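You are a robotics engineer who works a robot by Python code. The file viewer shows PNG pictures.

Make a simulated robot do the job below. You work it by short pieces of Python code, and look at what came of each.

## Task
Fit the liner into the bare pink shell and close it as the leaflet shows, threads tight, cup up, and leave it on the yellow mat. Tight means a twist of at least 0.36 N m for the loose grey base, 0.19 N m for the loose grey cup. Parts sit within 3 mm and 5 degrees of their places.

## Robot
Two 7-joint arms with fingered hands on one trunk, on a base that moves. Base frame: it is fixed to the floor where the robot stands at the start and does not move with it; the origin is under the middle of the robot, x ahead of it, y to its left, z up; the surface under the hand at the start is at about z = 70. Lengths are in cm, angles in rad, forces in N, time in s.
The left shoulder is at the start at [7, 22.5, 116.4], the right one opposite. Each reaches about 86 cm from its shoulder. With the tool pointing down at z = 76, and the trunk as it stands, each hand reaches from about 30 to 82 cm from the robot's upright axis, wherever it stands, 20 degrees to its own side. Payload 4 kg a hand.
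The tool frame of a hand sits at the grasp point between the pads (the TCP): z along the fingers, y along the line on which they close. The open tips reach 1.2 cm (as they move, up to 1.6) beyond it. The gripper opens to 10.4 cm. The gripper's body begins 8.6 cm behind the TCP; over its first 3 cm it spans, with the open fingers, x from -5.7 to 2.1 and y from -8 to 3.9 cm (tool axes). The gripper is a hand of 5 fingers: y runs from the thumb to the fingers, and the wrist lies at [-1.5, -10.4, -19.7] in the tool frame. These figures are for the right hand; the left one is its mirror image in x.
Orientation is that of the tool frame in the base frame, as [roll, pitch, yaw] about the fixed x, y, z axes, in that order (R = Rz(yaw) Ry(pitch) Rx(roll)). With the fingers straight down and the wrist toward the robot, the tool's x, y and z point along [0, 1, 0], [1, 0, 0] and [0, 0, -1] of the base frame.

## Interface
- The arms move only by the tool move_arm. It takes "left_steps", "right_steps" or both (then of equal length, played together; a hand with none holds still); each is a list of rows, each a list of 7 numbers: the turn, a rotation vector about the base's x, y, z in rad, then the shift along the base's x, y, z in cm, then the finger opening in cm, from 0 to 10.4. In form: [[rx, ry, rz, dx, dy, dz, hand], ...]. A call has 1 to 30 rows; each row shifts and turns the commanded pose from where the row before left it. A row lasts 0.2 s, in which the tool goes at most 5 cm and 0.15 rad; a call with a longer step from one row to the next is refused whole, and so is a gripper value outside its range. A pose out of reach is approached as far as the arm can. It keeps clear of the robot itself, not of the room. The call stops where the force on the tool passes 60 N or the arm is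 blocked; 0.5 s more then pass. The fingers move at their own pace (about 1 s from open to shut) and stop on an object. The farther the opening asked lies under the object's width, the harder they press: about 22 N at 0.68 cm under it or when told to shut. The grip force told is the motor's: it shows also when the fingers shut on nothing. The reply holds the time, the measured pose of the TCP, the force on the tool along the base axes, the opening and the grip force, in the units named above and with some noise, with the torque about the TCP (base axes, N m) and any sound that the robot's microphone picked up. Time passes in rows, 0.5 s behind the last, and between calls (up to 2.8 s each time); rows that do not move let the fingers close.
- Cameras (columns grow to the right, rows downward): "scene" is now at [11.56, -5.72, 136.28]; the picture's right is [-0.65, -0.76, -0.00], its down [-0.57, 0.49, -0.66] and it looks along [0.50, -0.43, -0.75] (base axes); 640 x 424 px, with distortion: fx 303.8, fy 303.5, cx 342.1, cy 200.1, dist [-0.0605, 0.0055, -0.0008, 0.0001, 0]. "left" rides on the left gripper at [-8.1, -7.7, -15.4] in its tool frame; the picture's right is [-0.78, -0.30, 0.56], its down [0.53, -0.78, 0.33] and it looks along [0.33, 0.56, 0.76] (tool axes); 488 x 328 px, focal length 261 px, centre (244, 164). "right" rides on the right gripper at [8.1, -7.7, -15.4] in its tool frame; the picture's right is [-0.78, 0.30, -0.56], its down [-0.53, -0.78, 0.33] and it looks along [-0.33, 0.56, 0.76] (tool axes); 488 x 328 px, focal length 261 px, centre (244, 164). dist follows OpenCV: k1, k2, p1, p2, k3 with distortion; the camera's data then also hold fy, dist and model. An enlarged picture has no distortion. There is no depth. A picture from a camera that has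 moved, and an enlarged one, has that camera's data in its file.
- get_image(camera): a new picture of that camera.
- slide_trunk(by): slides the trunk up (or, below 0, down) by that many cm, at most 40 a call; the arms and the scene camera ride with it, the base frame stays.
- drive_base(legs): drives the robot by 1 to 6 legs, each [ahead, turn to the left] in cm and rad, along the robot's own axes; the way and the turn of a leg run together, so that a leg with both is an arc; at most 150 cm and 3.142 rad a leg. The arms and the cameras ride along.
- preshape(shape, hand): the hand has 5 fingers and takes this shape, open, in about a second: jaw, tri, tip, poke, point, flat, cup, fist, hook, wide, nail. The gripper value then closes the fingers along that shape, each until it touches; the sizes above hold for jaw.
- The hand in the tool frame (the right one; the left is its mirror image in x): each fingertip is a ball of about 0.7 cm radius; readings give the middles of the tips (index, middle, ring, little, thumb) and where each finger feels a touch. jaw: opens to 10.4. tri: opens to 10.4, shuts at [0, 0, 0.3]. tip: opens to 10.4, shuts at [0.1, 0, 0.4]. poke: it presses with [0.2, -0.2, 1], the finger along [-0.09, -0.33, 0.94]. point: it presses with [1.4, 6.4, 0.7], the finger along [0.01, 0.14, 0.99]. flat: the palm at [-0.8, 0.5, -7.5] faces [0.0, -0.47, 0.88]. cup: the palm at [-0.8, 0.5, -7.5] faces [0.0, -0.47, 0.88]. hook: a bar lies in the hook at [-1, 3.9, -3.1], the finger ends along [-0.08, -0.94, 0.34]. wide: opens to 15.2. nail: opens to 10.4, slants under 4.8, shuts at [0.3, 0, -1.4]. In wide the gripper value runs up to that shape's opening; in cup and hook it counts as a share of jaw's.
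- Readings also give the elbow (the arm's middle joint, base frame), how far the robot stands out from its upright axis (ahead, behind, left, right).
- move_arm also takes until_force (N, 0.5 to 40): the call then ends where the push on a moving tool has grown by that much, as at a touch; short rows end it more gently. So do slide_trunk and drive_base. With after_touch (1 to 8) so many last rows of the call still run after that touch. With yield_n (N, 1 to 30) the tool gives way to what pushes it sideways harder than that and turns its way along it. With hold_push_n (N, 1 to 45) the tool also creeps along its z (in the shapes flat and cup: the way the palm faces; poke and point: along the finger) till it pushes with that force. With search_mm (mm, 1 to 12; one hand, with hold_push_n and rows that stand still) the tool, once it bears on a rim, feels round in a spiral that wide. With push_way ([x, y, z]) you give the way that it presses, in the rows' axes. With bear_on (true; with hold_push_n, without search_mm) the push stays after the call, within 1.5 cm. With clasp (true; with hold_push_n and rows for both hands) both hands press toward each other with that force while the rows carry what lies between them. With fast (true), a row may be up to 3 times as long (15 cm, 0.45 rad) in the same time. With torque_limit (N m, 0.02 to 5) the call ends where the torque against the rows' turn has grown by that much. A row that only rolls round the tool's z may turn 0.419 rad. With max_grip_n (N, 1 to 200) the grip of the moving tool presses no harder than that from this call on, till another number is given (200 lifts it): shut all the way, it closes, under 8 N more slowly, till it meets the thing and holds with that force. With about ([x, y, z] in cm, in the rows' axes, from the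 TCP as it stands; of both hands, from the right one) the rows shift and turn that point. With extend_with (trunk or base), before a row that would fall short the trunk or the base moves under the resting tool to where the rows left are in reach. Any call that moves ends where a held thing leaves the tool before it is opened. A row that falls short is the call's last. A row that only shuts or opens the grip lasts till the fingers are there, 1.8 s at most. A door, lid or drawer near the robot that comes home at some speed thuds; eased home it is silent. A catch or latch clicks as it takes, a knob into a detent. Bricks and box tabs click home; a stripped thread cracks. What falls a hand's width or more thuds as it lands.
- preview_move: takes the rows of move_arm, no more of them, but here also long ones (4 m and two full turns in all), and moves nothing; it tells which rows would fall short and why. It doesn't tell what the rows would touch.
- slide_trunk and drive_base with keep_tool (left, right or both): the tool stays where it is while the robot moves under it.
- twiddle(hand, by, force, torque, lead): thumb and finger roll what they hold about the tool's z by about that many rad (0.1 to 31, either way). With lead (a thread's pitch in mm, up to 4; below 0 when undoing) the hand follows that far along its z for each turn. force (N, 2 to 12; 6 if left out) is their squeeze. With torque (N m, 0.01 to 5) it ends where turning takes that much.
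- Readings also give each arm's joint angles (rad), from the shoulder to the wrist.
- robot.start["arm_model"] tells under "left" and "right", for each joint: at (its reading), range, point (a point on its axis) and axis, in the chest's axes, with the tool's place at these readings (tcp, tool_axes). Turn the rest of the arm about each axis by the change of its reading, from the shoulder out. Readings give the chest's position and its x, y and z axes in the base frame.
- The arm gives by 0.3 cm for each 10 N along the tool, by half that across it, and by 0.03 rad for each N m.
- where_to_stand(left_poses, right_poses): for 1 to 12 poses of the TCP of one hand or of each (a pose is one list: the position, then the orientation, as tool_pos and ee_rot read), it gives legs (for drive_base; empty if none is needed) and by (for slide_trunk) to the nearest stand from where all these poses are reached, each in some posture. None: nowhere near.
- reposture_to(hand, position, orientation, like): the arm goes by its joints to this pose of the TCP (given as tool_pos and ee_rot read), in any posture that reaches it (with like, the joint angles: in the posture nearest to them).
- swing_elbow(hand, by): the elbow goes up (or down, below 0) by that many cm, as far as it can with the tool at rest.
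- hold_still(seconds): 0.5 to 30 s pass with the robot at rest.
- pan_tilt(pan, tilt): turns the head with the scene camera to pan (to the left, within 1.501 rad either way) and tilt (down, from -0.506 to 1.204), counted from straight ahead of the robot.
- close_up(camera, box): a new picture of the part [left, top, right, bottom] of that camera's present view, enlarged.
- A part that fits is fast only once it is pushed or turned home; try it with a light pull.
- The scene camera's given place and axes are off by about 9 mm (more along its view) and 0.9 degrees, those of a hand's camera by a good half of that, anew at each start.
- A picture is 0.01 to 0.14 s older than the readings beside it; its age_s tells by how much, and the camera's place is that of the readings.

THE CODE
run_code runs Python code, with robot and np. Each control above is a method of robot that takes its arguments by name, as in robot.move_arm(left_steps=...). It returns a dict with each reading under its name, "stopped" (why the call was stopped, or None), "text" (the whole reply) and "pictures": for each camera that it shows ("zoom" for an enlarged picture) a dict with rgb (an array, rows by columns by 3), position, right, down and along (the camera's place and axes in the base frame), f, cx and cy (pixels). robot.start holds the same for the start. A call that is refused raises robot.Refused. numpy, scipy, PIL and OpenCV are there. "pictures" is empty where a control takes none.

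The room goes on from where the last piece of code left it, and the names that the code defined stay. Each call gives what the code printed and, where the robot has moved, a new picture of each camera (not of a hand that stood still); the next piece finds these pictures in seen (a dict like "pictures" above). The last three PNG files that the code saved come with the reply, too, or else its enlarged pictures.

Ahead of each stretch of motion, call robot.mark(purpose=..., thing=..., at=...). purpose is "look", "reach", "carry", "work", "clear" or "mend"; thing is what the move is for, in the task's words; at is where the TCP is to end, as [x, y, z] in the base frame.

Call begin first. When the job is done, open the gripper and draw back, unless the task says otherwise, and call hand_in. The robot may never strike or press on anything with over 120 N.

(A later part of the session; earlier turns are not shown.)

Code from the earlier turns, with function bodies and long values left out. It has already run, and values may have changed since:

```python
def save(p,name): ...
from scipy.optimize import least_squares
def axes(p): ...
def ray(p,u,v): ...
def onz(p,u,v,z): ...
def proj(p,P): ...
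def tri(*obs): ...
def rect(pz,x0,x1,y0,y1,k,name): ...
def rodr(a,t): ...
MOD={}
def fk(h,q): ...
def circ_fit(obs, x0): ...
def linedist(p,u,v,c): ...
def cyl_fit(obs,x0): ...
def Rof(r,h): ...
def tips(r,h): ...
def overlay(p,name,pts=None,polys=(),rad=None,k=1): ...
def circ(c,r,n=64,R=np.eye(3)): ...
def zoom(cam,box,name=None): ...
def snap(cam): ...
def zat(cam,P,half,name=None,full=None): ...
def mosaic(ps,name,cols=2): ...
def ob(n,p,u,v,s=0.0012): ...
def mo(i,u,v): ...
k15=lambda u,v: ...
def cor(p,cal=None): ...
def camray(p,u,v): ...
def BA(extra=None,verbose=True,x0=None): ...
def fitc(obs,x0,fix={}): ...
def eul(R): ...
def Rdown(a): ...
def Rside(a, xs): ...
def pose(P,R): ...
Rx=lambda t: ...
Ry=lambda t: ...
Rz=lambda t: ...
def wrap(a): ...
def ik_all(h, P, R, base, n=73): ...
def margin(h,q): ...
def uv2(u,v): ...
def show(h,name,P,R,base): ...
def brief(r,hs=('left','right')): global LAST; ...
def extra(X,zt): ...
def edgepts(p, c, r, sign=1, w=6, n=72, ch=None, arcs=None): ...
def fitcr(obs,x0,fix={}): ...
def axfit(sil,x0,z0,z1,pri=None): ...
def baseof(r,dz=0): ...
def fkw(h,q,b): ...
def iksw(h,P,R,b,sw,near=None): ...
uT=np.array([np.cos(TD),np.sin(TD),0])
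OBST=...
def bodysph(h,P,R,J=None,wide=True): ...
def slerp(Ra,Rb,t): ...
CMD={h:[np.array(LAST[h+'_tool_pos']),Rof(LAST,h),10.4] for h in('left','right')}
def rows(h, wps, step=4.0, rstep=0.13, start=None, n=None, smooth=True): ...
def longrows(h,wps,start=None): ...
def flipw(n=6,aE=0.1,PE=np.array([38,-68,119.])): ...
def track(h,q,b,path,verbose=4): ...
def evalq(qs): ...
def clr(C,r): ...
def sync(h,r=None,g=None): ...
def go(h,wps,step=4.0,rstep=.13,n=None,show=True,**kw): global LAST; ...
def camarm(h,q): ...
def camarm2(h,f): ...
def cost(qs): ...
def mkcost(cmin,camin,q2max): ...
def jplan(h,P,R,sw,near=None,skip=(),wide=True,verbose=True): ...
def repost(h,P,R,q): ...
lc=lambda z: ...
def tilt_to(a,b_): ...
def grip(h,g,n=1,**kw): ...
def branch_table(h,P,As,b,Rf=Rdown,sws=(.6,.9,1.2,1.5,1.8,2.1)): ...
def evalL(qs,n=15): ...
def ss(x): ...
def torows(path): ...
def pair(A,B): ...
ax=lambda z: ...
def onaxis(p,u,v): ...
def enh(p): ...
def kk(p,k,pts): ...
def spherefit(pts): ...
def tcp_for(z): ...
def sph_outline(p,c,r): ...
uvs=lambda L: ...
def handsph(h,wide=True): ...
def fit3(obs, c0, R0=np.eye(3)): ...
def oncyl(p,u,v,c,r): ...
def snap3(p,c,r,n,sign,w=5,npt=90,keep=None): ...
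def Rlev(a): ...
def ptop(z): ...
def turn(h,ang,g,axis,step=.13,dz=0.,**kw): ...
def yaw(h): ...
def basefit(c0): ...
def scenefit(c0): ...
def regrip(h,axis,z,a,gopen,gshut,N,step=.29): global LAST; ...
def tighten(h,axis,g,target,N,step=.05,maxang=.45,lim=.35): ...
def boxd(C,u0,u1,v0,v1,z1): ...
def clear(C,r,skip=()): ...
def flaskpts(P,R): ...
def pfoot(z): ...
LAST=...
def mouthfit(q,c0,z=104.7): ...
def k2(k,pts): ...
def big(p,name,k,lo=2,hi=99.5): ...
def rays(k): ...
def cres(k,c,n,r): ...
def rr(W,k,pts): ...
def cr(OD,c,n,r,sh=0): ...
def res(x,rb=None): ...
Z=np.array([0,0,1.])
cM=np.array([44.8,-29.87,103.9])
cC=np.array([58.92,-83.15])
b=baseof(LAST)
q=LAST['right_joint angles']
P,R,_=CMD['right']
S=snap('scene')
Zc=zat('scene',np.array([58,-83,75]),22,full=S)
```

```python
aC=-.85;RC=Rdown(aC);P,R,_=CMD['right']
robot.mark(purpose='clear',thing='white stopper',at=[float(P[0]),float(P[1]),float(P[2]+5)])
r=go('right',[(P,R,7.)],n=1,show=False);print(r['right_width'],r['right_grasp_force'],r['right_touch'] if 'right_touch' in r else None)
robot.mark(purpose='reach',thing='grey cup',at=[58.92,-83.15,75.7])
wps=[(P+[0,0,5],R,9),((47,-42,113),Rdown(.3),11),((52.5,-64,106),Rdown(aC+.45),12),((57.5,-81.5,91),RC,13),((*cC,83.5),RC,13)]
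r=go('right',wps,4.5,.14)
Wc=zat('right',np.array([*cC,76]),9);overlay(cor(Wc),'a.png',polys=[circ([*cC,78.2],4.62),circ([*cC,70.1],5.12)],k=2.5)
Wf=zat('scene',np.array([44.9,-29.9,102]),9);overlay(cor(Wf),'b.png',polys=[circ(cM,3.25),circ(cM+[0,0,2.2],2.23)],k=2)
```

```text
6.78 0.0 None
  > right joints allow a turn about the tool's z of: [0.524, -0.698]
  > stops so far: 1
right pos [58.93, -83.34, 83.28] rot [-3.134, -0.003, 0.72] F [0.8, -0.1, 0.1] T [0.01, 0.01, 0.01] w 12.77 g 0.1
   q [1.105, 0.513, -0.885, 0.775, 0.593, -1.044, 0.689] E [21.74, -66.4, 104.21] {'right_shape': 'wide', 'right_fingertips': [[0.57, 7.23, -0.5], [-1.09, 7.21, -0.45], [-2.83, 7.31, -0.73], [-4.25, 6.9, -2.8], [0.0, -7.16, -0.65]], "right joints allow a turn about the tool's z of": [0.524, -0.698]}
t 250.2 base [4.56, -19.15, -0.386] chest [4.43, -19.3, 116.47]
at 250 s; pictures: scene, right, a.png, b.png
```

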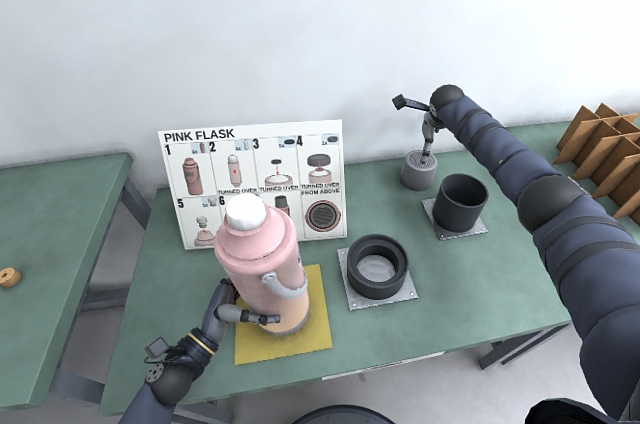

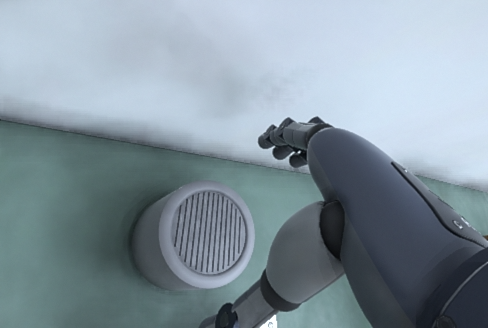

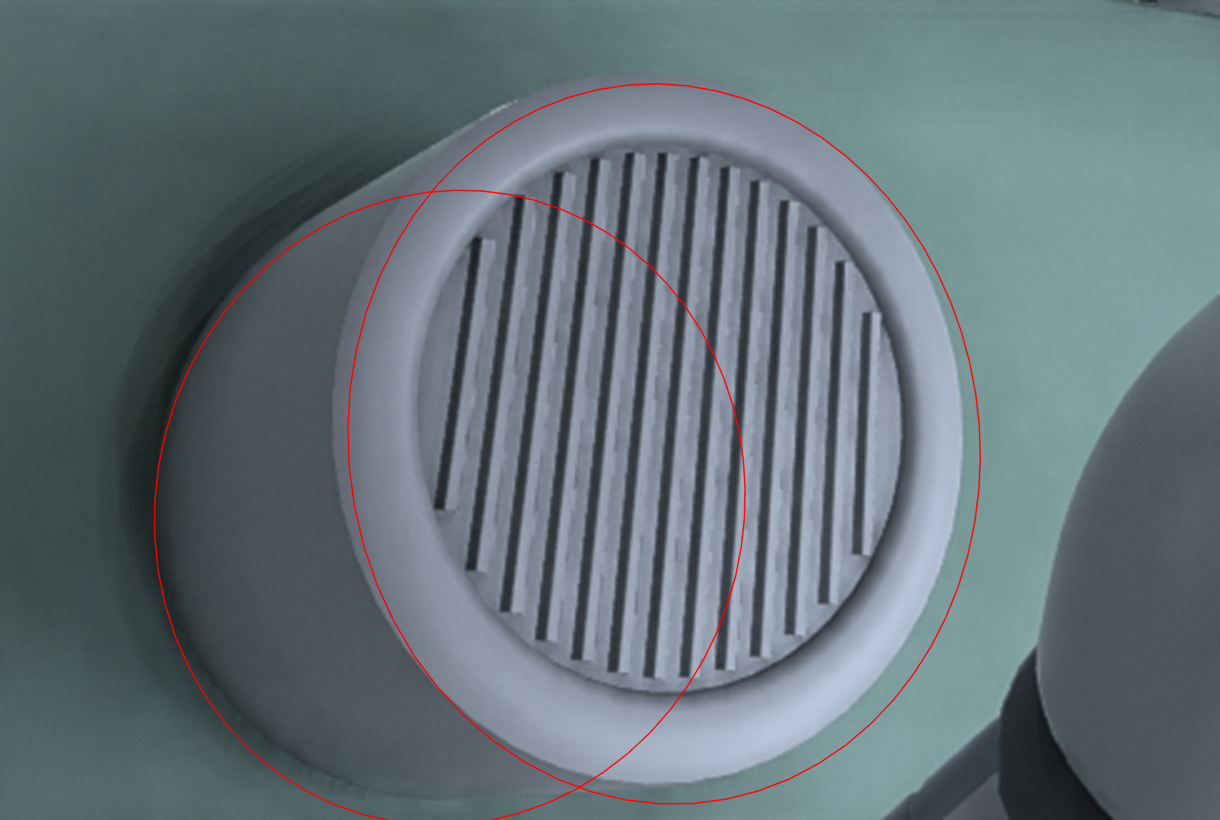

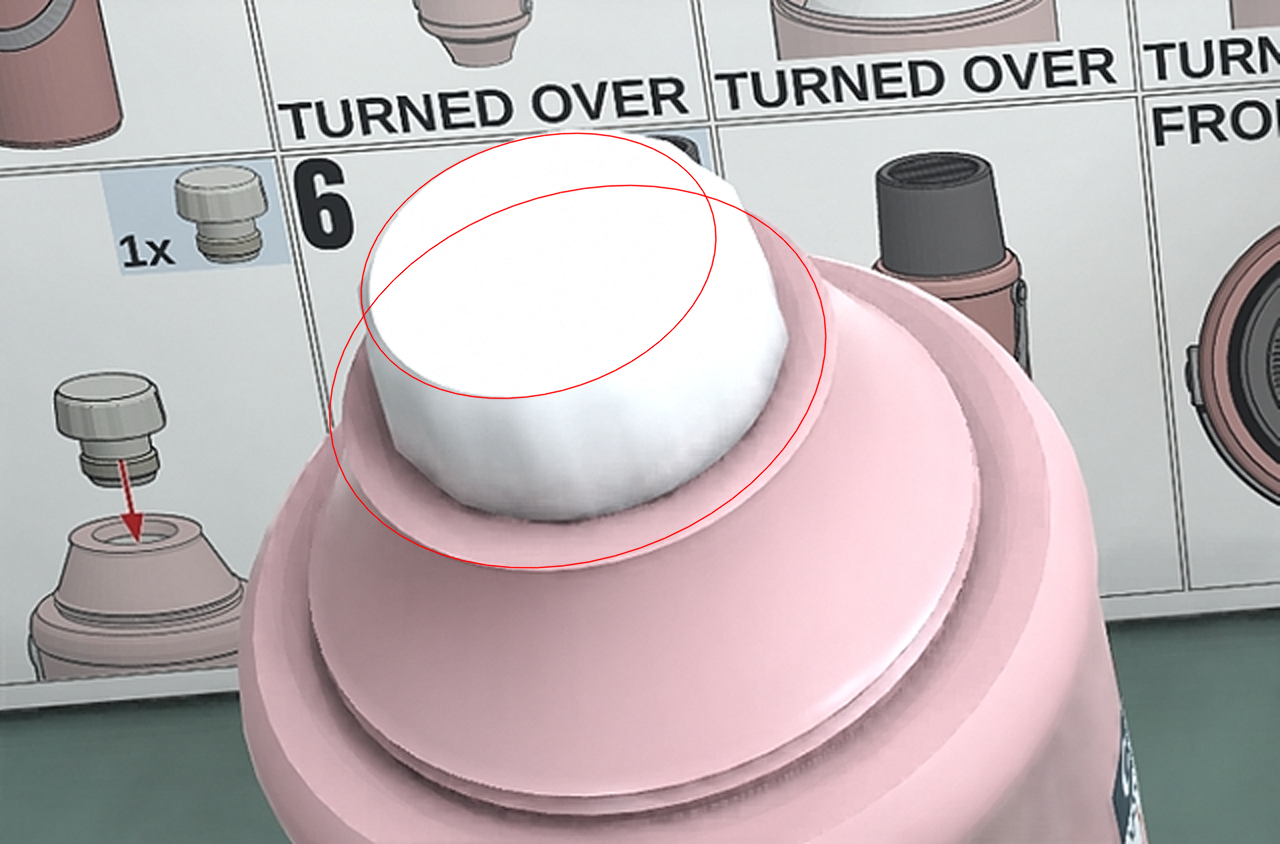

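```python
print(fitcr([(Wc,k2(2.5,[(333,420),(345,310),(400,200),(620,75),(760,100),(880,190),(945,310),(962,440),(940,580),(870,700),(780,762),(660,783),(520,752),(420,670),(355,540)]))],[*cC,78,4.6],{2:78.0}))
print(fitcr([(Wc,k2(2.5,[(418,400),(445,270),(520,180),(650,135),(780,175),(870,275),(903,420),(880,550),(800,655),(680,692),(560,660),(470,570)]))],[*cC,78,3.6],{2:78.0}))
print(fitcr([(Wc,k2(2.5,[(160,520),(185,370),(170,620),(220,710),(300,772),(400,798)]))],[*cC,70.1,5.1],{2:70.1,3:5.1}))
cone=[(310,590),(330,675),(420,757),(580,795),(760,760),(900,652),(975,500),(950,380),(850,295)]
mo=[(343,430),(360,495),(430,552),(540,572),(660,547),(760,480),(820,390),(830,320),(810,260)]
print('mouth',fitcr([(Wf,k2(2,mo))],[44.8,-29.9,103.9,3.25],{2:103.9}))
for z in(99.5,100,100.5,101):print('cone foot',fitcr([(Wf,k2(2,cone))],[44.8,-29.9,z,4.7],{2:z}))
S=snap('scene');Zc=zat('scene',np.array([*cC,75]),9,full=S);overlay(cor(Zc),'a.png',polys=[circ([*cC,78.2],4.62),circ([*cC,70.1],5.12)],k=2)
Zf=zat('scene',np.array([45,-29.9,88]),24,full=S);overlay(cor(Zf),'b.png',polys=[circ([44.8,-29.95,70.3],5.7),circ([44.8,-29.95,85],5.8),circ([44.8,-29.95,103.9],3.25)],k=2)
```

```text
(array([ 59.14, -83.13,  78.  ,   4.64]), 0.018)
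(array([ 59.23, -83.16,  78.  ,   3.62]), 0.014)
(array([ 59.08, -83.21,  70.1 ,   5.1 ]), 0.064)
mouth (array([ 44.68, -29.91, 103.9 ,   3.24]), 0.014)
cone foot (array([ 45.58, -30.11,  99.5 ,   4.76]), 0.02)
cone foot (array([ 45.18, -30.07, 100.  ,   4.7 ]), 0.02)
cone foot (array([ 44.78, -30.02, 100.5 ,   4.64]), 0.021)
cone foot (array([ 44.38, -29.97, 101.  ,   4.57]), 0.021)
at 250 s; pictures: a.png, b.png
```

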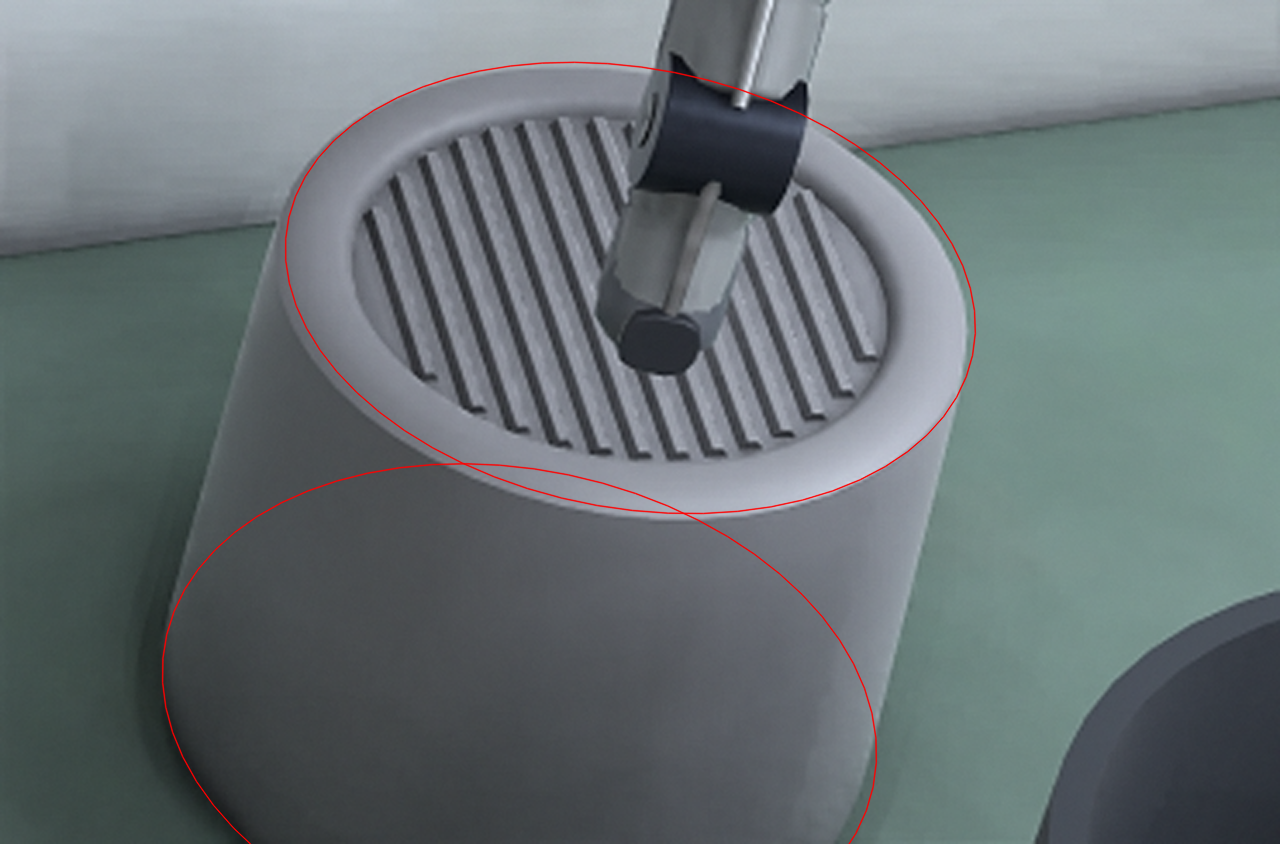

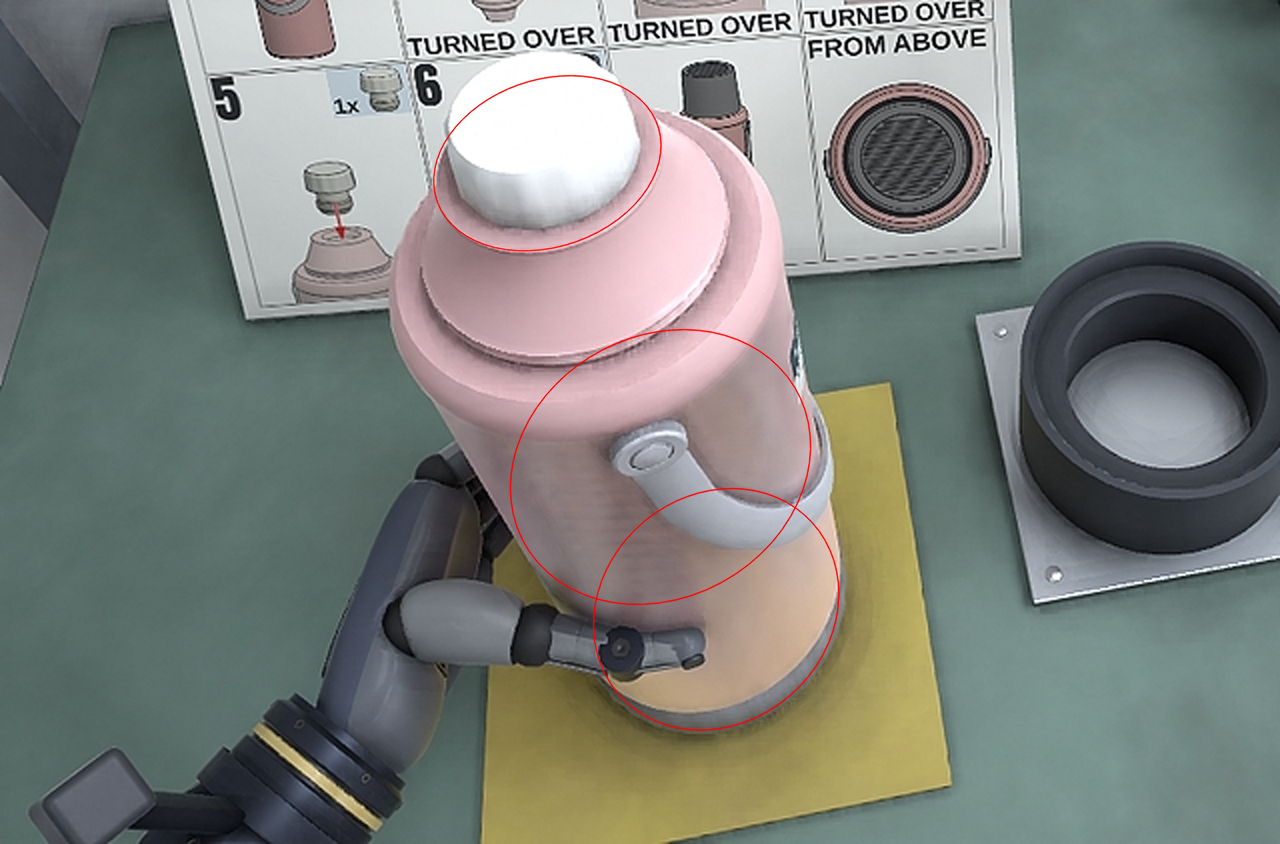

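```python
cM=np.array([44.7,-29.93,103.9])
Pg=np.array([59.05,-83.0,75.8])
r=go('right',[(Pg+[0,0,3],RC,12.5),(Pg,RC,11.8)],2.2,.1,until_force=10,show=False);print(r['right_tool_pos'],r['right_wrist_force'])
if not r['stopped']:
    r=go('right',[(Pg,RC,7.6)],n=1,max_grip_n=12,show=False)
    r=robot.move_arm(right_steps=[[0,0,0,0,0,0,7.6]]*2);brief(r,('right',))
Wc=zat('right',np.array([*cC,76]),9);overlay(cor(Wc),'a.png',polys=[circ([59.1,-83.15,78.0],4.64),circ([59.1,-83.15,70.1],5.12)],k=2.5)
```

```text
[59.08, -82.99, 75.53] [-0.5, -0.2, 0.0]
  > right joints allow a turn about the tool's z of: [0.349, -0.349]
  > stops so far: 1
right pos [59.08, -82.96, 75.5] rot [-3.138, -0.004, 0.722] F [-0.1, 1.2, 1.9] T [-0.03, -0.07, 0.05] w 9.68 g 12.0
   q [1.054, 0.403, -0.883, 0.536, 0.56, -0.836, 0.665] E [23.44, -63.56, 102.33] {'right_mean force': [0.13, 0.69, 2.38], 'right_shape': 'wide', 'right_fingertips': [[0.64, 5.9, 0.22], [-1.13, 5.46, 0.49], [-2.67, 5.26, -0.05], [-4.29, 5.23, -1.58], [0.0, -5.67, 0.26]], 'right_touch': [[0.63, 4.59, -2.28], [-1.22, 4.91, 0.45], None, None, [-0.01, -4.6, -2.1]], "right joints allow a turn about the tool's z of": [0.349, -0.349]}
t 255.2 base [4.56, -19.15, -0.386] chest [4.44, -19.27, 116.47]
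at 255 s; pictures: scene, right, a.png
```

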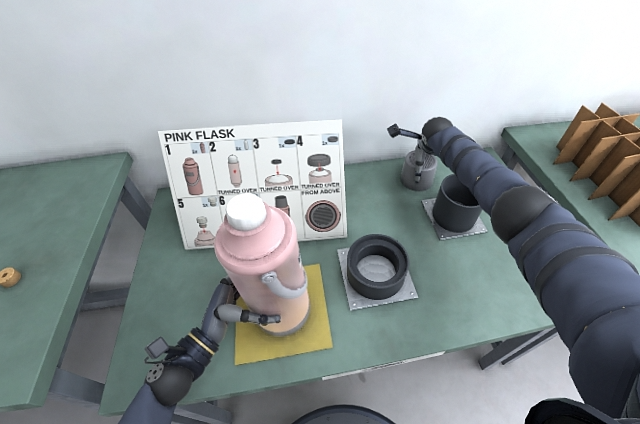

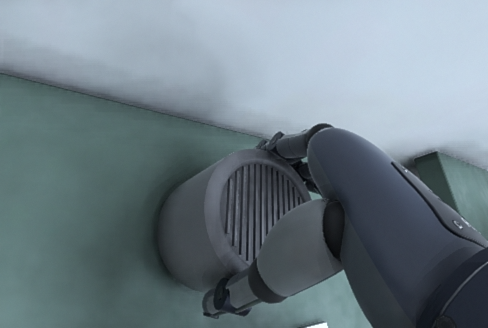

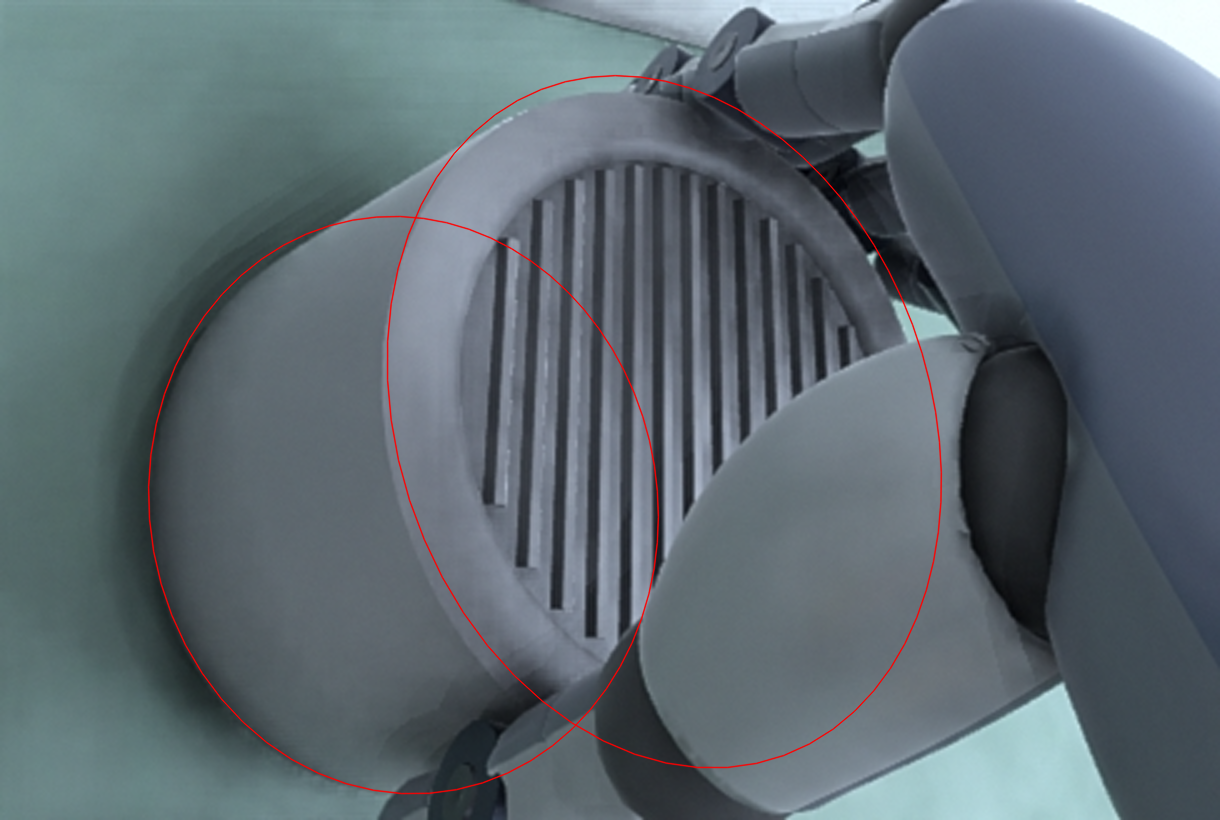

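```python
b=baseof(LAST);q=LAST['right_joint angles'];P,R,_=CMD['right']
OBST.pop('cup',None);OBST['flask']=(44.7,-29.93,6.3,70,100)
aS=1.3
wps=[(P+[0,0,7],RC,7.6),((57,-80.5,93),Rdown(aC+.1),7.6),((52,-64,109),Rdown(-.1),7.6),((46.5,-42,115),Rdown(.7),7.6),((*cM[:2],114.5),Rdown(aS),7.6),((*cM[:2],106),Rdown(aS),7.6)]
rw,path=rows('right',wps,4.,.14);Q=track('right',q,b,path,0);print(len(rw))
for k,(qq,w) in enumerate(zip(Q,path)):
    f=fkw('right',qq,b);Cc=f[0]+np.array([[0,0,-2.],[0,0,0]])
    if k%2==0 or k==len(Q)-1:print(k,np.round(w[0],1),np.round(qq,2),round(np.linalg.norm(f[0]-w[0]),2),clear(*bodysph('right',*f,wide=6)),clear(Cc,np.array([6.2,5.5])),round(camarm2('right',f),1),np.round(f[2][3]))
print(MOD['right']['rng'].T)
for rng in(np.arange(aS,2.3,.1),np.arange(aS,-1.6,-.1)):
    path=[(np.r_[cM[:2],105.5],Rdown(a)) for a in rng];Q2=track('right',Q[-1],b,path,0)
    for a,qq in list(zip(rng,Q2))[::3]:
        f=fkw('right',qq,b);print(round(a,1),np.round(qq,2),round(np.linalg.norm(f[0]-path[0][0]),2),clear(*bodysph('right',*f,wide=7),skip=('flask',)),round(camarm2('right',f),1),'E',np.round(f[2][3]),'W',np.round(f[2][5]))
```

```text
23
0 [ 59.  -83.   75.8] [ 1.05  0.41 -0.88  0.55  0.55 -0.84  0.67] 0.0 (3.4, 'wall') (-2.4, 'table') 14.7 [ 23. -64. 102.]
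2 [ 58.7 -82.6  83.6] [ 1.08  0.53 -0.87  0.85  0.57 -1.07  0.71] 0.0 (3.8, 'wall') (4.3, 'lholder') 14.7 [ 21. -67. 104.]
4 [ 57.4 -80.8  91. ] [ 1.11  0.64 -0.84  1.1   0.64 -1.25  0.68] 0.0 (5.6, 'wall') (5.6, 'lholder') 14.5 [ 19. -69. 106.]
6 [ 55.8 -76.4  97. ] [ 1.14  0.72 -0.81  1.34  0.76 -1.38  0.59] 0.0 (8.6, 'wall') (9.5, 'wall') 14.1 [ 17. -71. 107.]
8 [ 54.1 -70.9 102.3] [ 1.18  0.75 -0.78  1.52  0.9  -1.49  0.48] 0.0 (12.2, 'wall') (10.7, 'leaf') 13.6 [ 16. -72. 108.]
10 [ 52.4 -65.3 107.5] [ 1.25  0.74 -0.74  1.64  1.05 -1.59  0.39] 0.0 (13.7, 'leaf') (11.3, 'leaf') 13.1 [ 17. -72. 110.]
12 [ 50.6 -58.5 110.5] [ 1.29  0.7  -0.72  1.74  1.19 -1.65  0.31] 0.0 (16.1, 'leaf') (13.8, 'leaf') 12.7 [ 18. -71. 111.]
14 [ 48.8 -51.1 112.5] [ 1.33  0.61 -0.71  1.81  1.32 -1.69  0.25] 0.0 (18.0, 'flask') (12.3, 'flask') 12.3 [ 21. -70. 111.]
16 [ 47.  -43.8 114.4] [ 1.38  0.49 -0.71  1.84  1.44 -1.72  0.18] 0.0 (14.3, 'flask') (8.4, 'flask') 12.0 [ 24. -67. 112.]
18 [ 45.9 -37.8 114.8] [ 1.4   0.36 -0.73  1.82  1.53 -1.72  0.06] 0.0 (13.6, 'flask') (6.7, 'flask') 11.5 [ 27. -64. 113.]
20 [ 45.1 -32.3 114.5] [ 1.4   0.23 -0.76  1.76  1.61 -1.71 -0.1 ] 0.0 (13.3, 'flask') (6.3, 'flask') 10.8 [ 30. -61. 112.]
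22 [ 44.7 -29.9 109.9] [ 1.31  0.2  -0.82  1.79  1.58 -1.66 -0.19] 0.0 (8.6, 'flask') (1.7, 'flask') 10.5 [ 30. -60. 109.]
23 [ 44.7 -29.9 106. ] [ 1.22  0.23 -0.86  1.84  1.52 -1.62 -0.22] 0.0 (4.7, 'flask') (-2.2, 'flask') 10.5 [ 29. -60. 107.]
[[-1.15 -0.4  -2.57  0.03 -2.86 -2.01 -3.  ]
 [ 2.97  2.57  2.57  2.51  2.86  2.01  3.  ]]
1.3 [ 1.21  0.24 -0.86  1.84  1.51 -1.61 -0.23] 0.0 (24.4, 'sholder') 10.5 E [ 29. -60. 106.] W [ 43. -40. 125.]
1.6 [ 1.23  0.18 -0.86  1.71  1.65 -1.69 -0.54] 0.0 (24.5, 'sholder') 8.8 E [ 30. -59. 107.] W [ 47. -40. 125.]
1.9 [ 1.26  0.12 -0.87  1.57  1.76 -1.81 -0.82] 0.0 (25.0, 'sholder') 6.5 E [ 31. -57. 108.] W [ 49. -39. 125.]
2.2 [ 1.3   0.04 -0.89  1.44  1.84 -1.95 -1.08] 0.0 (25.9, 'sholder') 3.9 E [ 32. -55. 109.] W [ 52. -37. 125.]
1.3 [ 1.21  0.24 -0.86  1.84  1.51 -1.61 -0.23] 0.0 (24.4, 'sholder') 10.5 E [ 29. -60. 106.] W [ 43. -40. 125.]
1.0 [ 1.22  0.27 -0.89  1.96  1.35 -1.59  0.1 ] 0.0 (24.7, 'sholder') 12.0 E [ 28. -61. 107.] W [ 40. -40. 125.]
0.7 [ 1.24  0.27 -0.92  2.05  1.18 -1.63  0.45] 0.0 (25.2, 'sholder') 13.2 E [ 28. -61. 107.] W [ 38. -38. 125.]
0.4 [ 1.27  0.24 -0.97  2.11  1.03 -1.75  0.78] 0.0 (25.7, 'sholder') 14.0 E [ 29. -60. 108.] W [ 36. -35. 125.]
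0.1 [ 1.3   0.17 -1.02  2.12  0.91 -1.91  1.08] 0.0 (25.8, 'leaf') 14.3 E [ 30. -58. 109.] W [ 34. -32. 125.]
-0.2 [ 1.48  0.16 -1.2   2.09  0.98 -1.96  1.48] 0.0 (25.7, 'leaf') 14.6 E [ 31. -58. 114.] W [ 34. -29. 125.]
-0.5 [ 1.69  0.12 -1.38  2.02  1.15 -1.96  1.88] 0.0 (26.1, 'leaf') 14.6 E [ 32. -57. 121.] W [ 35. -26. 125.]
-0.8 [ 1.84  0.04 -1.51  1.92  1.34 -1.96  2.2 ] 0.0 (26.2, 'leaf') 14.2 E [ 32. -54. 125.] W [ 36. -23. 125.]
-1.1 [ 1.95 -0.03 -1.61  1.8   1.54 -1.96  2.46] 0.0 (26.9, 'leaf') 13.7 E [ 32. -51. 129.] W [ 39. -21. 125.]
-1.4 [ 2.02 -0.1  -1.7   1.66  1.73 -1.96  2.68] 0.0 (28.1, 'leaf') 13.1 E [ 32. -49. 131.] W [ 41. -20. 125.]
at 255 s; pictures: none, as the robot has not moved
```

```python
Pq=np.r_[cM[:2],105.5]
for sw in(1.2,1.45,1.7):
    s=iksw('right',Pq,Rdown(1.3),b,sw,Q[-1]);print('sw',round(s[1],2))
    rng=np.r_[np.arange(1.3,-.95,-.1),np.arange(-.9,1.75,.1)];path=[(Pq,Rdown(a)) for a in rng];Q2=track('right',s[0],b,path,0)
    for a,qq in list(zip(rng,Q2))[::4]:
        f=fkw('right',qq,b);print(round(a,1),np.round(qq,2),round(np.linalg.norm(f[0]-Pq),2),round(camarm2('right',f),1),'E',np.round(f[2][3]))
```

```text
sw 1.22
1.3 [ 1.43  0.37 -1.14  1.84  1.7  -1.35 -0.24] 0.0 11.1 E [ 27. -64. 113.]
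0.9 [ 1.48  0.42 -1.19  1.99  1.47 -1.3   0.28] 0.0 13.1 E [ 27. -65. 115.]
0.5 [ 1.54  0.39 -1.25  2.09  1.24 -1.4   0.8 ] 0.0 14.6 E [ 27. -65. 116.]
0.1 [ 1.6   0.3  -1.3   2.12  1.12 -1.62  1.27] 0.0 15.2 E [ 29. -62. 118.]
-0.3 [ 1.65  0.17 -1.34  2.07  1.1  -1.87  1.67] 0.0 14.9 E [ 31. -59. 119.]
-0.7 [ 1.8   0.07 -1.47  1.96  1.28 -1.96  2.1 ] 0.0 14.4 E [ 32. -55. 124.]
-0.8 [ 1.88  0.04 -1.54  1.92  1.37 -1.92  2.21] 0.0 14.3 E [ 32. -54. 127.]
-0.4 [ 1.87  0.17 -1.53  2.05  1.26 -1.72  1.86] 0.0 15.2 E [ 30. -58. 126.]
-0.0 [ 1.82  0.3  -1.5   2.12  1.21 -1.49  1.46] 0.0 15.5 E [ 28. -62. 125.]
0.4 [ 1.76  0.41 -1.46  2.11  1.29 -1.26  0.99] 0.0 15.1 E [ 26. -65. 123.]
0.8 [ 1.69  0.46 -1.41  2.02  1.5  -1.12  0.43] 0.0 13.9 E [ 25. -66. 120.]
1.2 [ 1.61  0.44 -1.34  1.88  1.77 -1.15 -0.14] 0.0 11.9 E [ 26. -66. 118.]
1.6 [ 1.56  0.36 -1.28  1.71  1.97 -1.32 -0.63] 0.0 9.6 E [ 28. -64. 117.]
sw 1.44
1.3 [ 1.61  0.43 -1.34  1.84  1.84 -1.17 -0.28] 0.0 11.3 E [ 26. -65. 118.]
0.9 [ 1.7   0.47 -1.42  1.99  1.59 -1.08  0.29] 0.0 13.5 E [ 25. -66. 121.]
0.5 [ 1.78  0.44 -1.49  2.09  1.35 -1.18  0.86] 0.0 14.9 E [ 26. -65. 123.]
0.1 [ 1.85  0.34 -1.53  2.12  1.24 -1.39  1.36] 0.0 15.6 E [ 27. -63. 125.]
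-0.3 [ 1.9   0.21 -1.55  2.07  1.26 -1.62  1.78] 0.0 15.4 E [ 29. -59. 127.]
-0.7 [ 1.92  0.07 -1.57  1.96  1.37 -1.83  2.13] 0.0 14.6 E [ 31. -55. 128.]
-0.8 [ 1.92  0.05 -1.58  1.92  1.4  -1.87  2.22] 0.0 14.4 E [ 31. -54. 128.]
-0.4 [ 1.91  0.17 -1.56  2.05  1.28 -1.68  1.87] 0.0 15.2 E [ 30. -58. 127.]
-0.0 [ 1.86  0.31 -1.53  2.12  1.23 -1.45  1.47] 0.0 15.6 E [ 28. -62. 126.]
0.4 [ 1.8   0.42 -1.5   2.11  1.3  -1.22  1.  ] 0.0 15.2 E [ 26. -65. 124.]
0.8 [ 1.72  0.47 -1.45  2.02  1.52 -1.09  0.43] 0.0 13.9 E [ 25. -66. 121.]
1.2 [ 1.64  0.45 -1.37  1.88  1.79 -1.13 -0.15] 0.0 11.9 E [ 26. -66. 119.]
1.6 [ 1.58  0.36 -1.31  1.71  1.99 -1.3  -0.64] 0.0 9.6 E [ 28. -64. 117.]
sw 1.7
1.3 [ 1.83  0.45 -1.6   1.84  2.03 -0.97 -0.36] 0.0 11.6 E [ 25. -65. 124.]
0.9 [ 2.    0.46 -1.75  1.99  1.78 -0.8   0.25] 0.0 13.6 E [ 23. -65. 129.]
0.5 [ 2.14  0.4  -1.85  2.09  1.5  -0.83  0.93] 0.0 15.1 E [ 23. -63. 133.]
0.1 [ 2.23  0.29 -1.88  2.12  1.39 -1.02  1.47] 0.0 15.8 E [ 23. -60. 136.]
-0.3 [ 2.29  0.15 -1.88  2.07  1.47 -1.22  1.86] 0.0 15.8 E [ 25. -55. 138.]
-0.7 [ 2.32  0.01 -1.89  1.96  1.64 -1.4   2.16] 0.0 15.3 E [ 26. -51. 138.]
-0.8 [ 2.32 -0.02 -1.89  1.92  1.68 -1.44  2.23] 0.0 15.2 E [ 26. -50. 139.]
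-0.4 [ 2.3   0.11 -1.88  2.05  1.5  -1.27  1.94] 0.0 15.7 E [ 25. -54. 138.]
-0.0 [ 2.24  0.26 -1.87  2.12  1.4  -1.07  1.58] 0.0 15.8 E [ 24. -59. 136.]
0.4 [ 2.16  0.38 -1.86  2.11  1.45 -0.87  1.08] 0.0 15.3 E [ 23. -62. 134.]
0.8 [ 2.05  0.45 -1.79  2.02  1.71 -0.78  0.42] 0.0 14.1 E [ 23. -65. 130.]
1.2 [ 1.88  0.46 -1.65  1.88  1.99 -0.91 -0.23] 0.0 12.1 E [ 24. -66. 126.]
1.6 [ 1.76  0.39 -1.54  1.71  2.17 -1.15 -0.73] 0.0 9.8 E [ 27. -64. 122.]
at 255 s; pictures: none, as the robot has not moved
```

```python
aS=1.2;RS=Rdown(aS)
robot.mark(purpose='carry',thing='grey cup onto the flask',at=[44.7,-29.93,106.0])
wps=[(P+[0,0,7],RC,7.6),((57,-80.5,93),Rdown(aC+.1),7.6),((52,-64,109),Rdown(-.1),7.6),((46.5,-42,115),Rdown(.7),7.6),((*cM[:2],113.5),RS,7.6)]
r=go('right',wps,3.8,.13)
W1=zat('scene',np.array([44.8,-29.9,108]),13);W2=zat('right',np.array([44.8,-29.9,110]),10)
P=np.array(LAST['right_tool_pos']);R=Rof(LAST,'right')
pol=[circ(P+R@[0,0,-2.5],4.64),circ(P+R@[0,0,5.4],5.12),circ([*cM[:2],100.6],4.63)]
overlay(cor(W1),'a.png',polys=pol,k=2);overlay(cor(W2),'b.png',polys=pol,k=2.5)
```

```text
> right joints allow a turn about the tool's z of: [3.316, -2.094]
  > stops so far: 1
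right pos [44.87, -29.92, 113.32] rot [-3.131, 0.001, 2.773] F [-0.1, -0.8, -0.2] T [-0.01, 0.02, 0.03] w 9.36 g 12.3
   q [1.428, 0.215, -0.852, 1.773, 1.611, -1.639, -0.072] E [30.09, -60.34, 113.15] {'right_shape': 'wide', 'right_fingertips': [[0.56, 5.67, 0.3], [-1.13, 5.46, 0.49], [-2.67, 5.26, -0.05], [-4.29, 5.23, -1.58], [-0.02, -5.8, 0.19]], 'right_touch': [[0.63, 4.7, -2.14], [-1.17, 4.92, 0.37], None, None, [-0.04, -4.53, -2.11]], "right joints allow a turn about the tool's z of": [3.316, -2.094]}
t 259.9 base [4.56, -19.15, -0.386] chest [4.35, -19.28, 116.48]
at 260 s; pictures: scene, right, a.png, b.png
```

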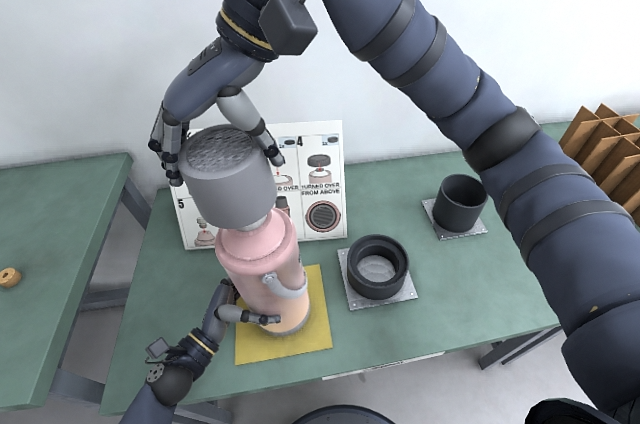

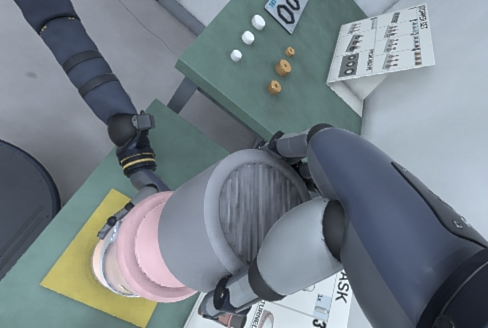

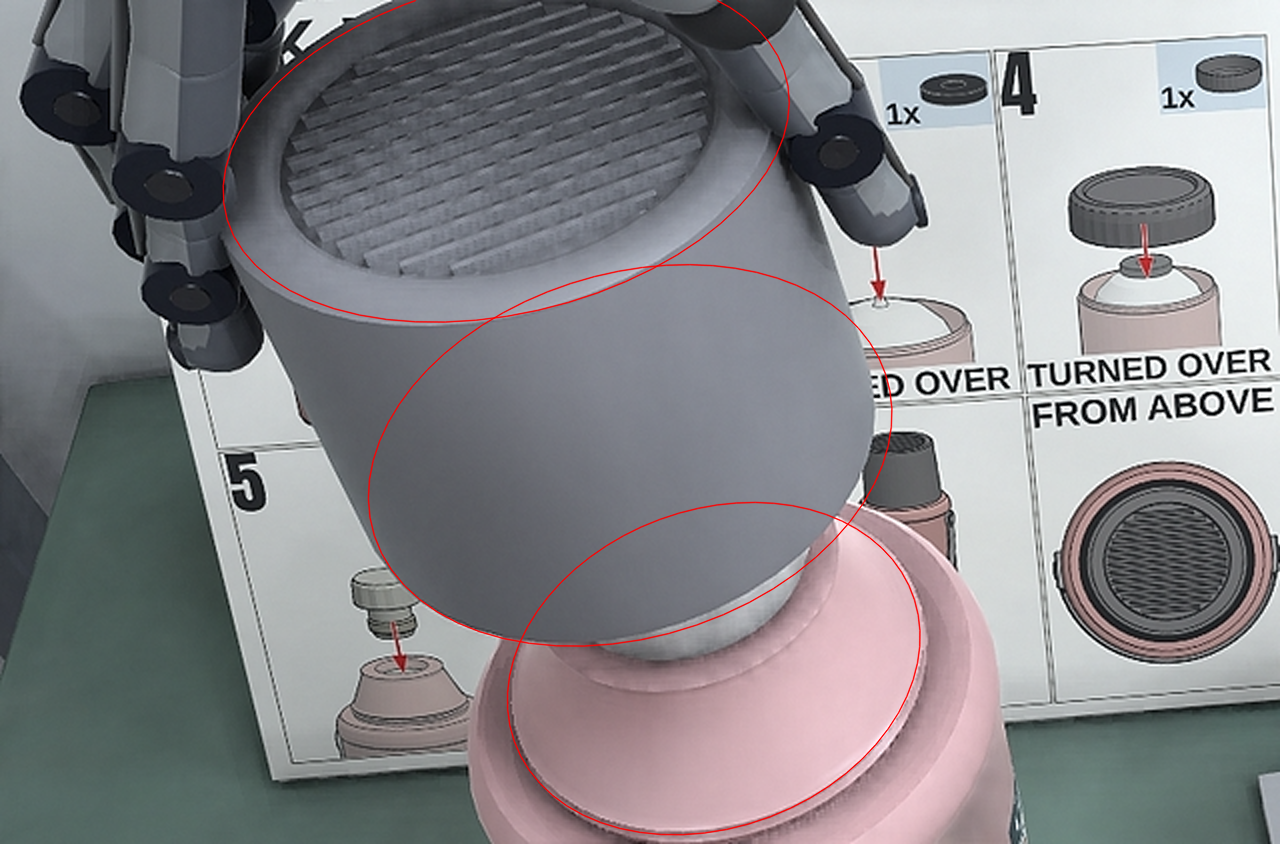

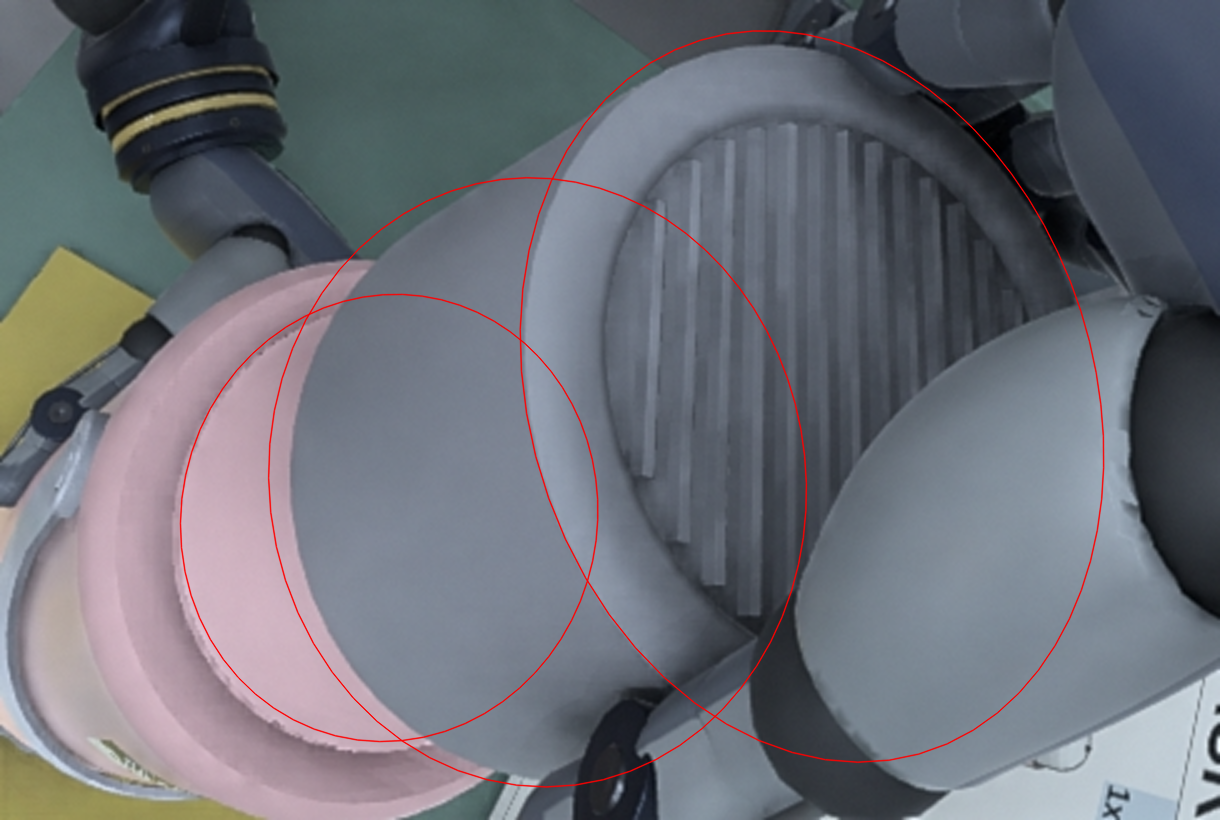

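```python
EC={'rec':([(280,185),(300,125),(360,65),(440,22),(715,95),(700,155),(640,218),(560,258),(470,277),(390,276),(320,250),(288,215)],[(605,340),(620,235),(670,160),(740,123),(810,120),(890,145),(970,210),(1020,290),(615,440),(650,530),(710,605)]),
'top':([(232,250),(270,290),(340,318),(430,326),(520,316),(620,283),(700,238),(760,180),(783,130)],[(525,340),(540,210),(590,120),(660,68),(535,450),(570,550),(620,630)]),
'foot':([(385,570),(430,610),(500,637),(570,644),(650,632),(730,602),(800,556),(850,495),(873,430)],[(290,480),(300,390),(335,310),(375,260),(298,570),(335,665),(400,725),(470,762)]),
'cone':([(512,700),(530,770),(600,820),(700,832),(810,800),(890,735),(925,650),(915,575),(870,528)],[(174,520),(190,435),(240,362),(310,318),(185,600),(235,685),(310,737),(380,750)])}
dc={k:(rr(W1,2,v[0]),rr(W2,2.5,v[1])) for k,v in EC.items()}
def resc(x,H=None):
    n=np.r_[x[3:5],1];n/=np.linalg.norm(n);sh=np.r_[x[5:7],0];out=[]
    for k,d,r_ in(('foot',0,x[7]),('top',x[10],x[8]),('rec',x[11],x[9])):
        for c in(0,1):out.append(cr(dc[k][c],x[:3]+n*d,n,r_,sh*c))
    for c in(0,1):out.append(cr(dc['cone'][c],np.r_[x[12:14],100.6],Z,x[14],sh*c))
    out.append([(x[10]-7.8)*.3,(x[7]-5.08)*.5])
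    return np.concatenate(out)
s=least_squares(resc,np.r_[44.8,-29.9,107.9,0,0,0,0,5.1,4.64,3.62,7.9,7.9,44.7,-29.9,4.63],loss='cauchy',f_scale=.03);xc=s.x
print(np.round(xc,3),np.median(abs(s.fun)))
n=np.r_[xc[3:5],1];n/=np.linalg.norm(n);print('foot in tool',R.T@(xc[:3]-P),'axis in tool',R.T@n,R[:,2])
```

```text
[ 45.37 -29.81 107.53  -0.01   0.     0.12   0.15   5.08   4.74   3.65
   8.08   7.95  44.7  -29.94   4.61] 0.020939874665143243
foot in tool [-0.42  0.35  5.79] axis in tool [ 0.01 -0.01 -1.  ] [-0.   -0.01 -1.  ]
at 260 s; pictures: none, as the robot has not moved
```

```python
for zf in(107.92,107.75):
    s=least_squares(lambda x:np.r_[resc(x),(x[2]-zf)*1.0,(x[10]-7.8)*.5],xc,loss='soft_l1',f_scale=.05);xx=s.x
    print(np.round(xx,3),np.median(abs(s.fun)))
for k,z,r_ in(('foot',107.92,5.05),('top',115.7,4.7),('rec',115.7,3.63),('cone',100.6,4.62)):
    print(k,fitcr([(W1,k2(2,EC[k][0]))],[44.8,-29.9,z,r_],{2:z}),fitcr([(W2,k2(2.5,EC[k][1]))],[44.8,-29.9,z,r_],{2:z}))
print(cor(W1)['position'],cor(W2)['position'])
```

```text
[ 45.23 -29.82 107.75  -0.01   0.01   0.09   0.15   5.08   4.68   3.59
   7.92   7.88  44.69 -30.     4.66] 0.043670458279763125
[ 45.26 -29.82 107.7   -0.01   0.01   0.1    0.15   5.08   4.69   3.6
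   7.94   7.9   44.69 -30.     4.66] 0.043895099123170134
foot (array([ 44.91, -29.75, 107.92,   4.99]), 0.007) (array([ 44.92, -30.09, 107.92,   4.89]), 0.019)
top (array([ 45.1 , -29.81, 115.7 ,   4.75]), 0.013) (array([ 44.85, -29.92, 115.7 ,   4.55]), 0.024)
rec (array([ 45.04, -29.7 , 115.7 ,   3.57]), 0.013) (array([ 44.98, -30.04, 115.7 ,   3.61]), 0.024)
cone (array([ 44.71, -30.08, 100.6 ,   4.7 ]), 0.017) (array([ 44.67, -30.01, 100.6 ,   4.7 ]), 0.009)
[ 15.99 -26.48 136.87] [ 34.27 -33.98 129.13]
at 260 s; pictures: none, as the robot has not moved
```

```python
r=robot.swing_elbow(hand='right',by=10);brief(r,('right',))
P=np.array(LAST['right_tool_pos']);R=Rof(LAST,'right');sync('right')
Pt=np.array([44.87-.28,-29.92-.08,107.3])
r=go('right',[(Pt+[0,0,3],RS,7.6),(Pt,RS,7.6)],1.5,.1,until_force=4)
W1=zat('scene',np.array([44.8,-29.9,104]),11);W2=zat('right',np.array([44.8,-29.9,105]),10)
P=np.array(LAST['right_tool_pos']);R=Rof(LAST,'right')
pol=[circ(P+R@[0,0,-2.4],4.7),circ(P+R@[0,0,5.4],5.05),circ([*cM[:2],100.6],4.65)]
overlay(cor(W1),'a.png',polys=pol,k=2);overlay(cor(W2),'b.png',polys=pol,k=2.5)
```

```text
> stops so far: 1
right pos [44.92, -29.82, 113.18] rot [-3.134, 0.003, 2.77] F [-0.8, 0.1, -1.0] T [-0.01, 0.01, 0.03] w 9.14 g 12.8
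   q [1.737, 0.389, -1.251, 1.775, 1.895, -1.276, -0.136] E [26.82, -64.42, 122.39] {'right_shape': 'wide', 'right_fingertips': [[0.56, 5.67, 0.3], [-1.09, 5.27, 0.52], [-2.67, 5.26, -0.05], [-4.29, 5.23, -1.58], [0.0, -5.53, 0.2]], 'right_touch': [[0.67, 4.63, -2.12], [-1.09, 4.87, 0.46], None, None, [-0.05, -4.58, -2.18]]}
t 261.1 base [4.56, -19.15, -0.386] chest [4.38, -19.3, 116.61]
  > right joints allow a turn about the tool's z of: [3.316, -2.793]
  > stops so far: 1
right pos [44.33, -30.11, 107.39] rot [3.14, -0.006, 2.771] F [0.5, 0.1, 0.3] T [0.02, 0.03, 0.0] w 9.1 g 12.4
   q [1.646, 0.44, -1.319, 1.871, 1.812, -1.176, -0.136] E [26.09, -65.72, 119.09] {'right_shape': 'wide', 'right_fingertips': [[0.56, 5.67, 0.3], [-1.2, 5.3, 0.41], [-2.67, 5.26, -0.05], [-4.29, 5.23, -1.58], [-0.03, -5.49, 0.24]], 'right_touch': [[0.65, 4.58, -2.15], [-1.22, 4.86, 0.47], None, None, [0.01, -4.57, -2.19]], "right joints allow a turn about the tool's z of": [3.316, -2.793]}
t 263.9 base [4.56, -19.15, -0.386] chest [4.3, -19.38, 116.47]
at 264 s; pictures: scene, right, a.png, b.png
```

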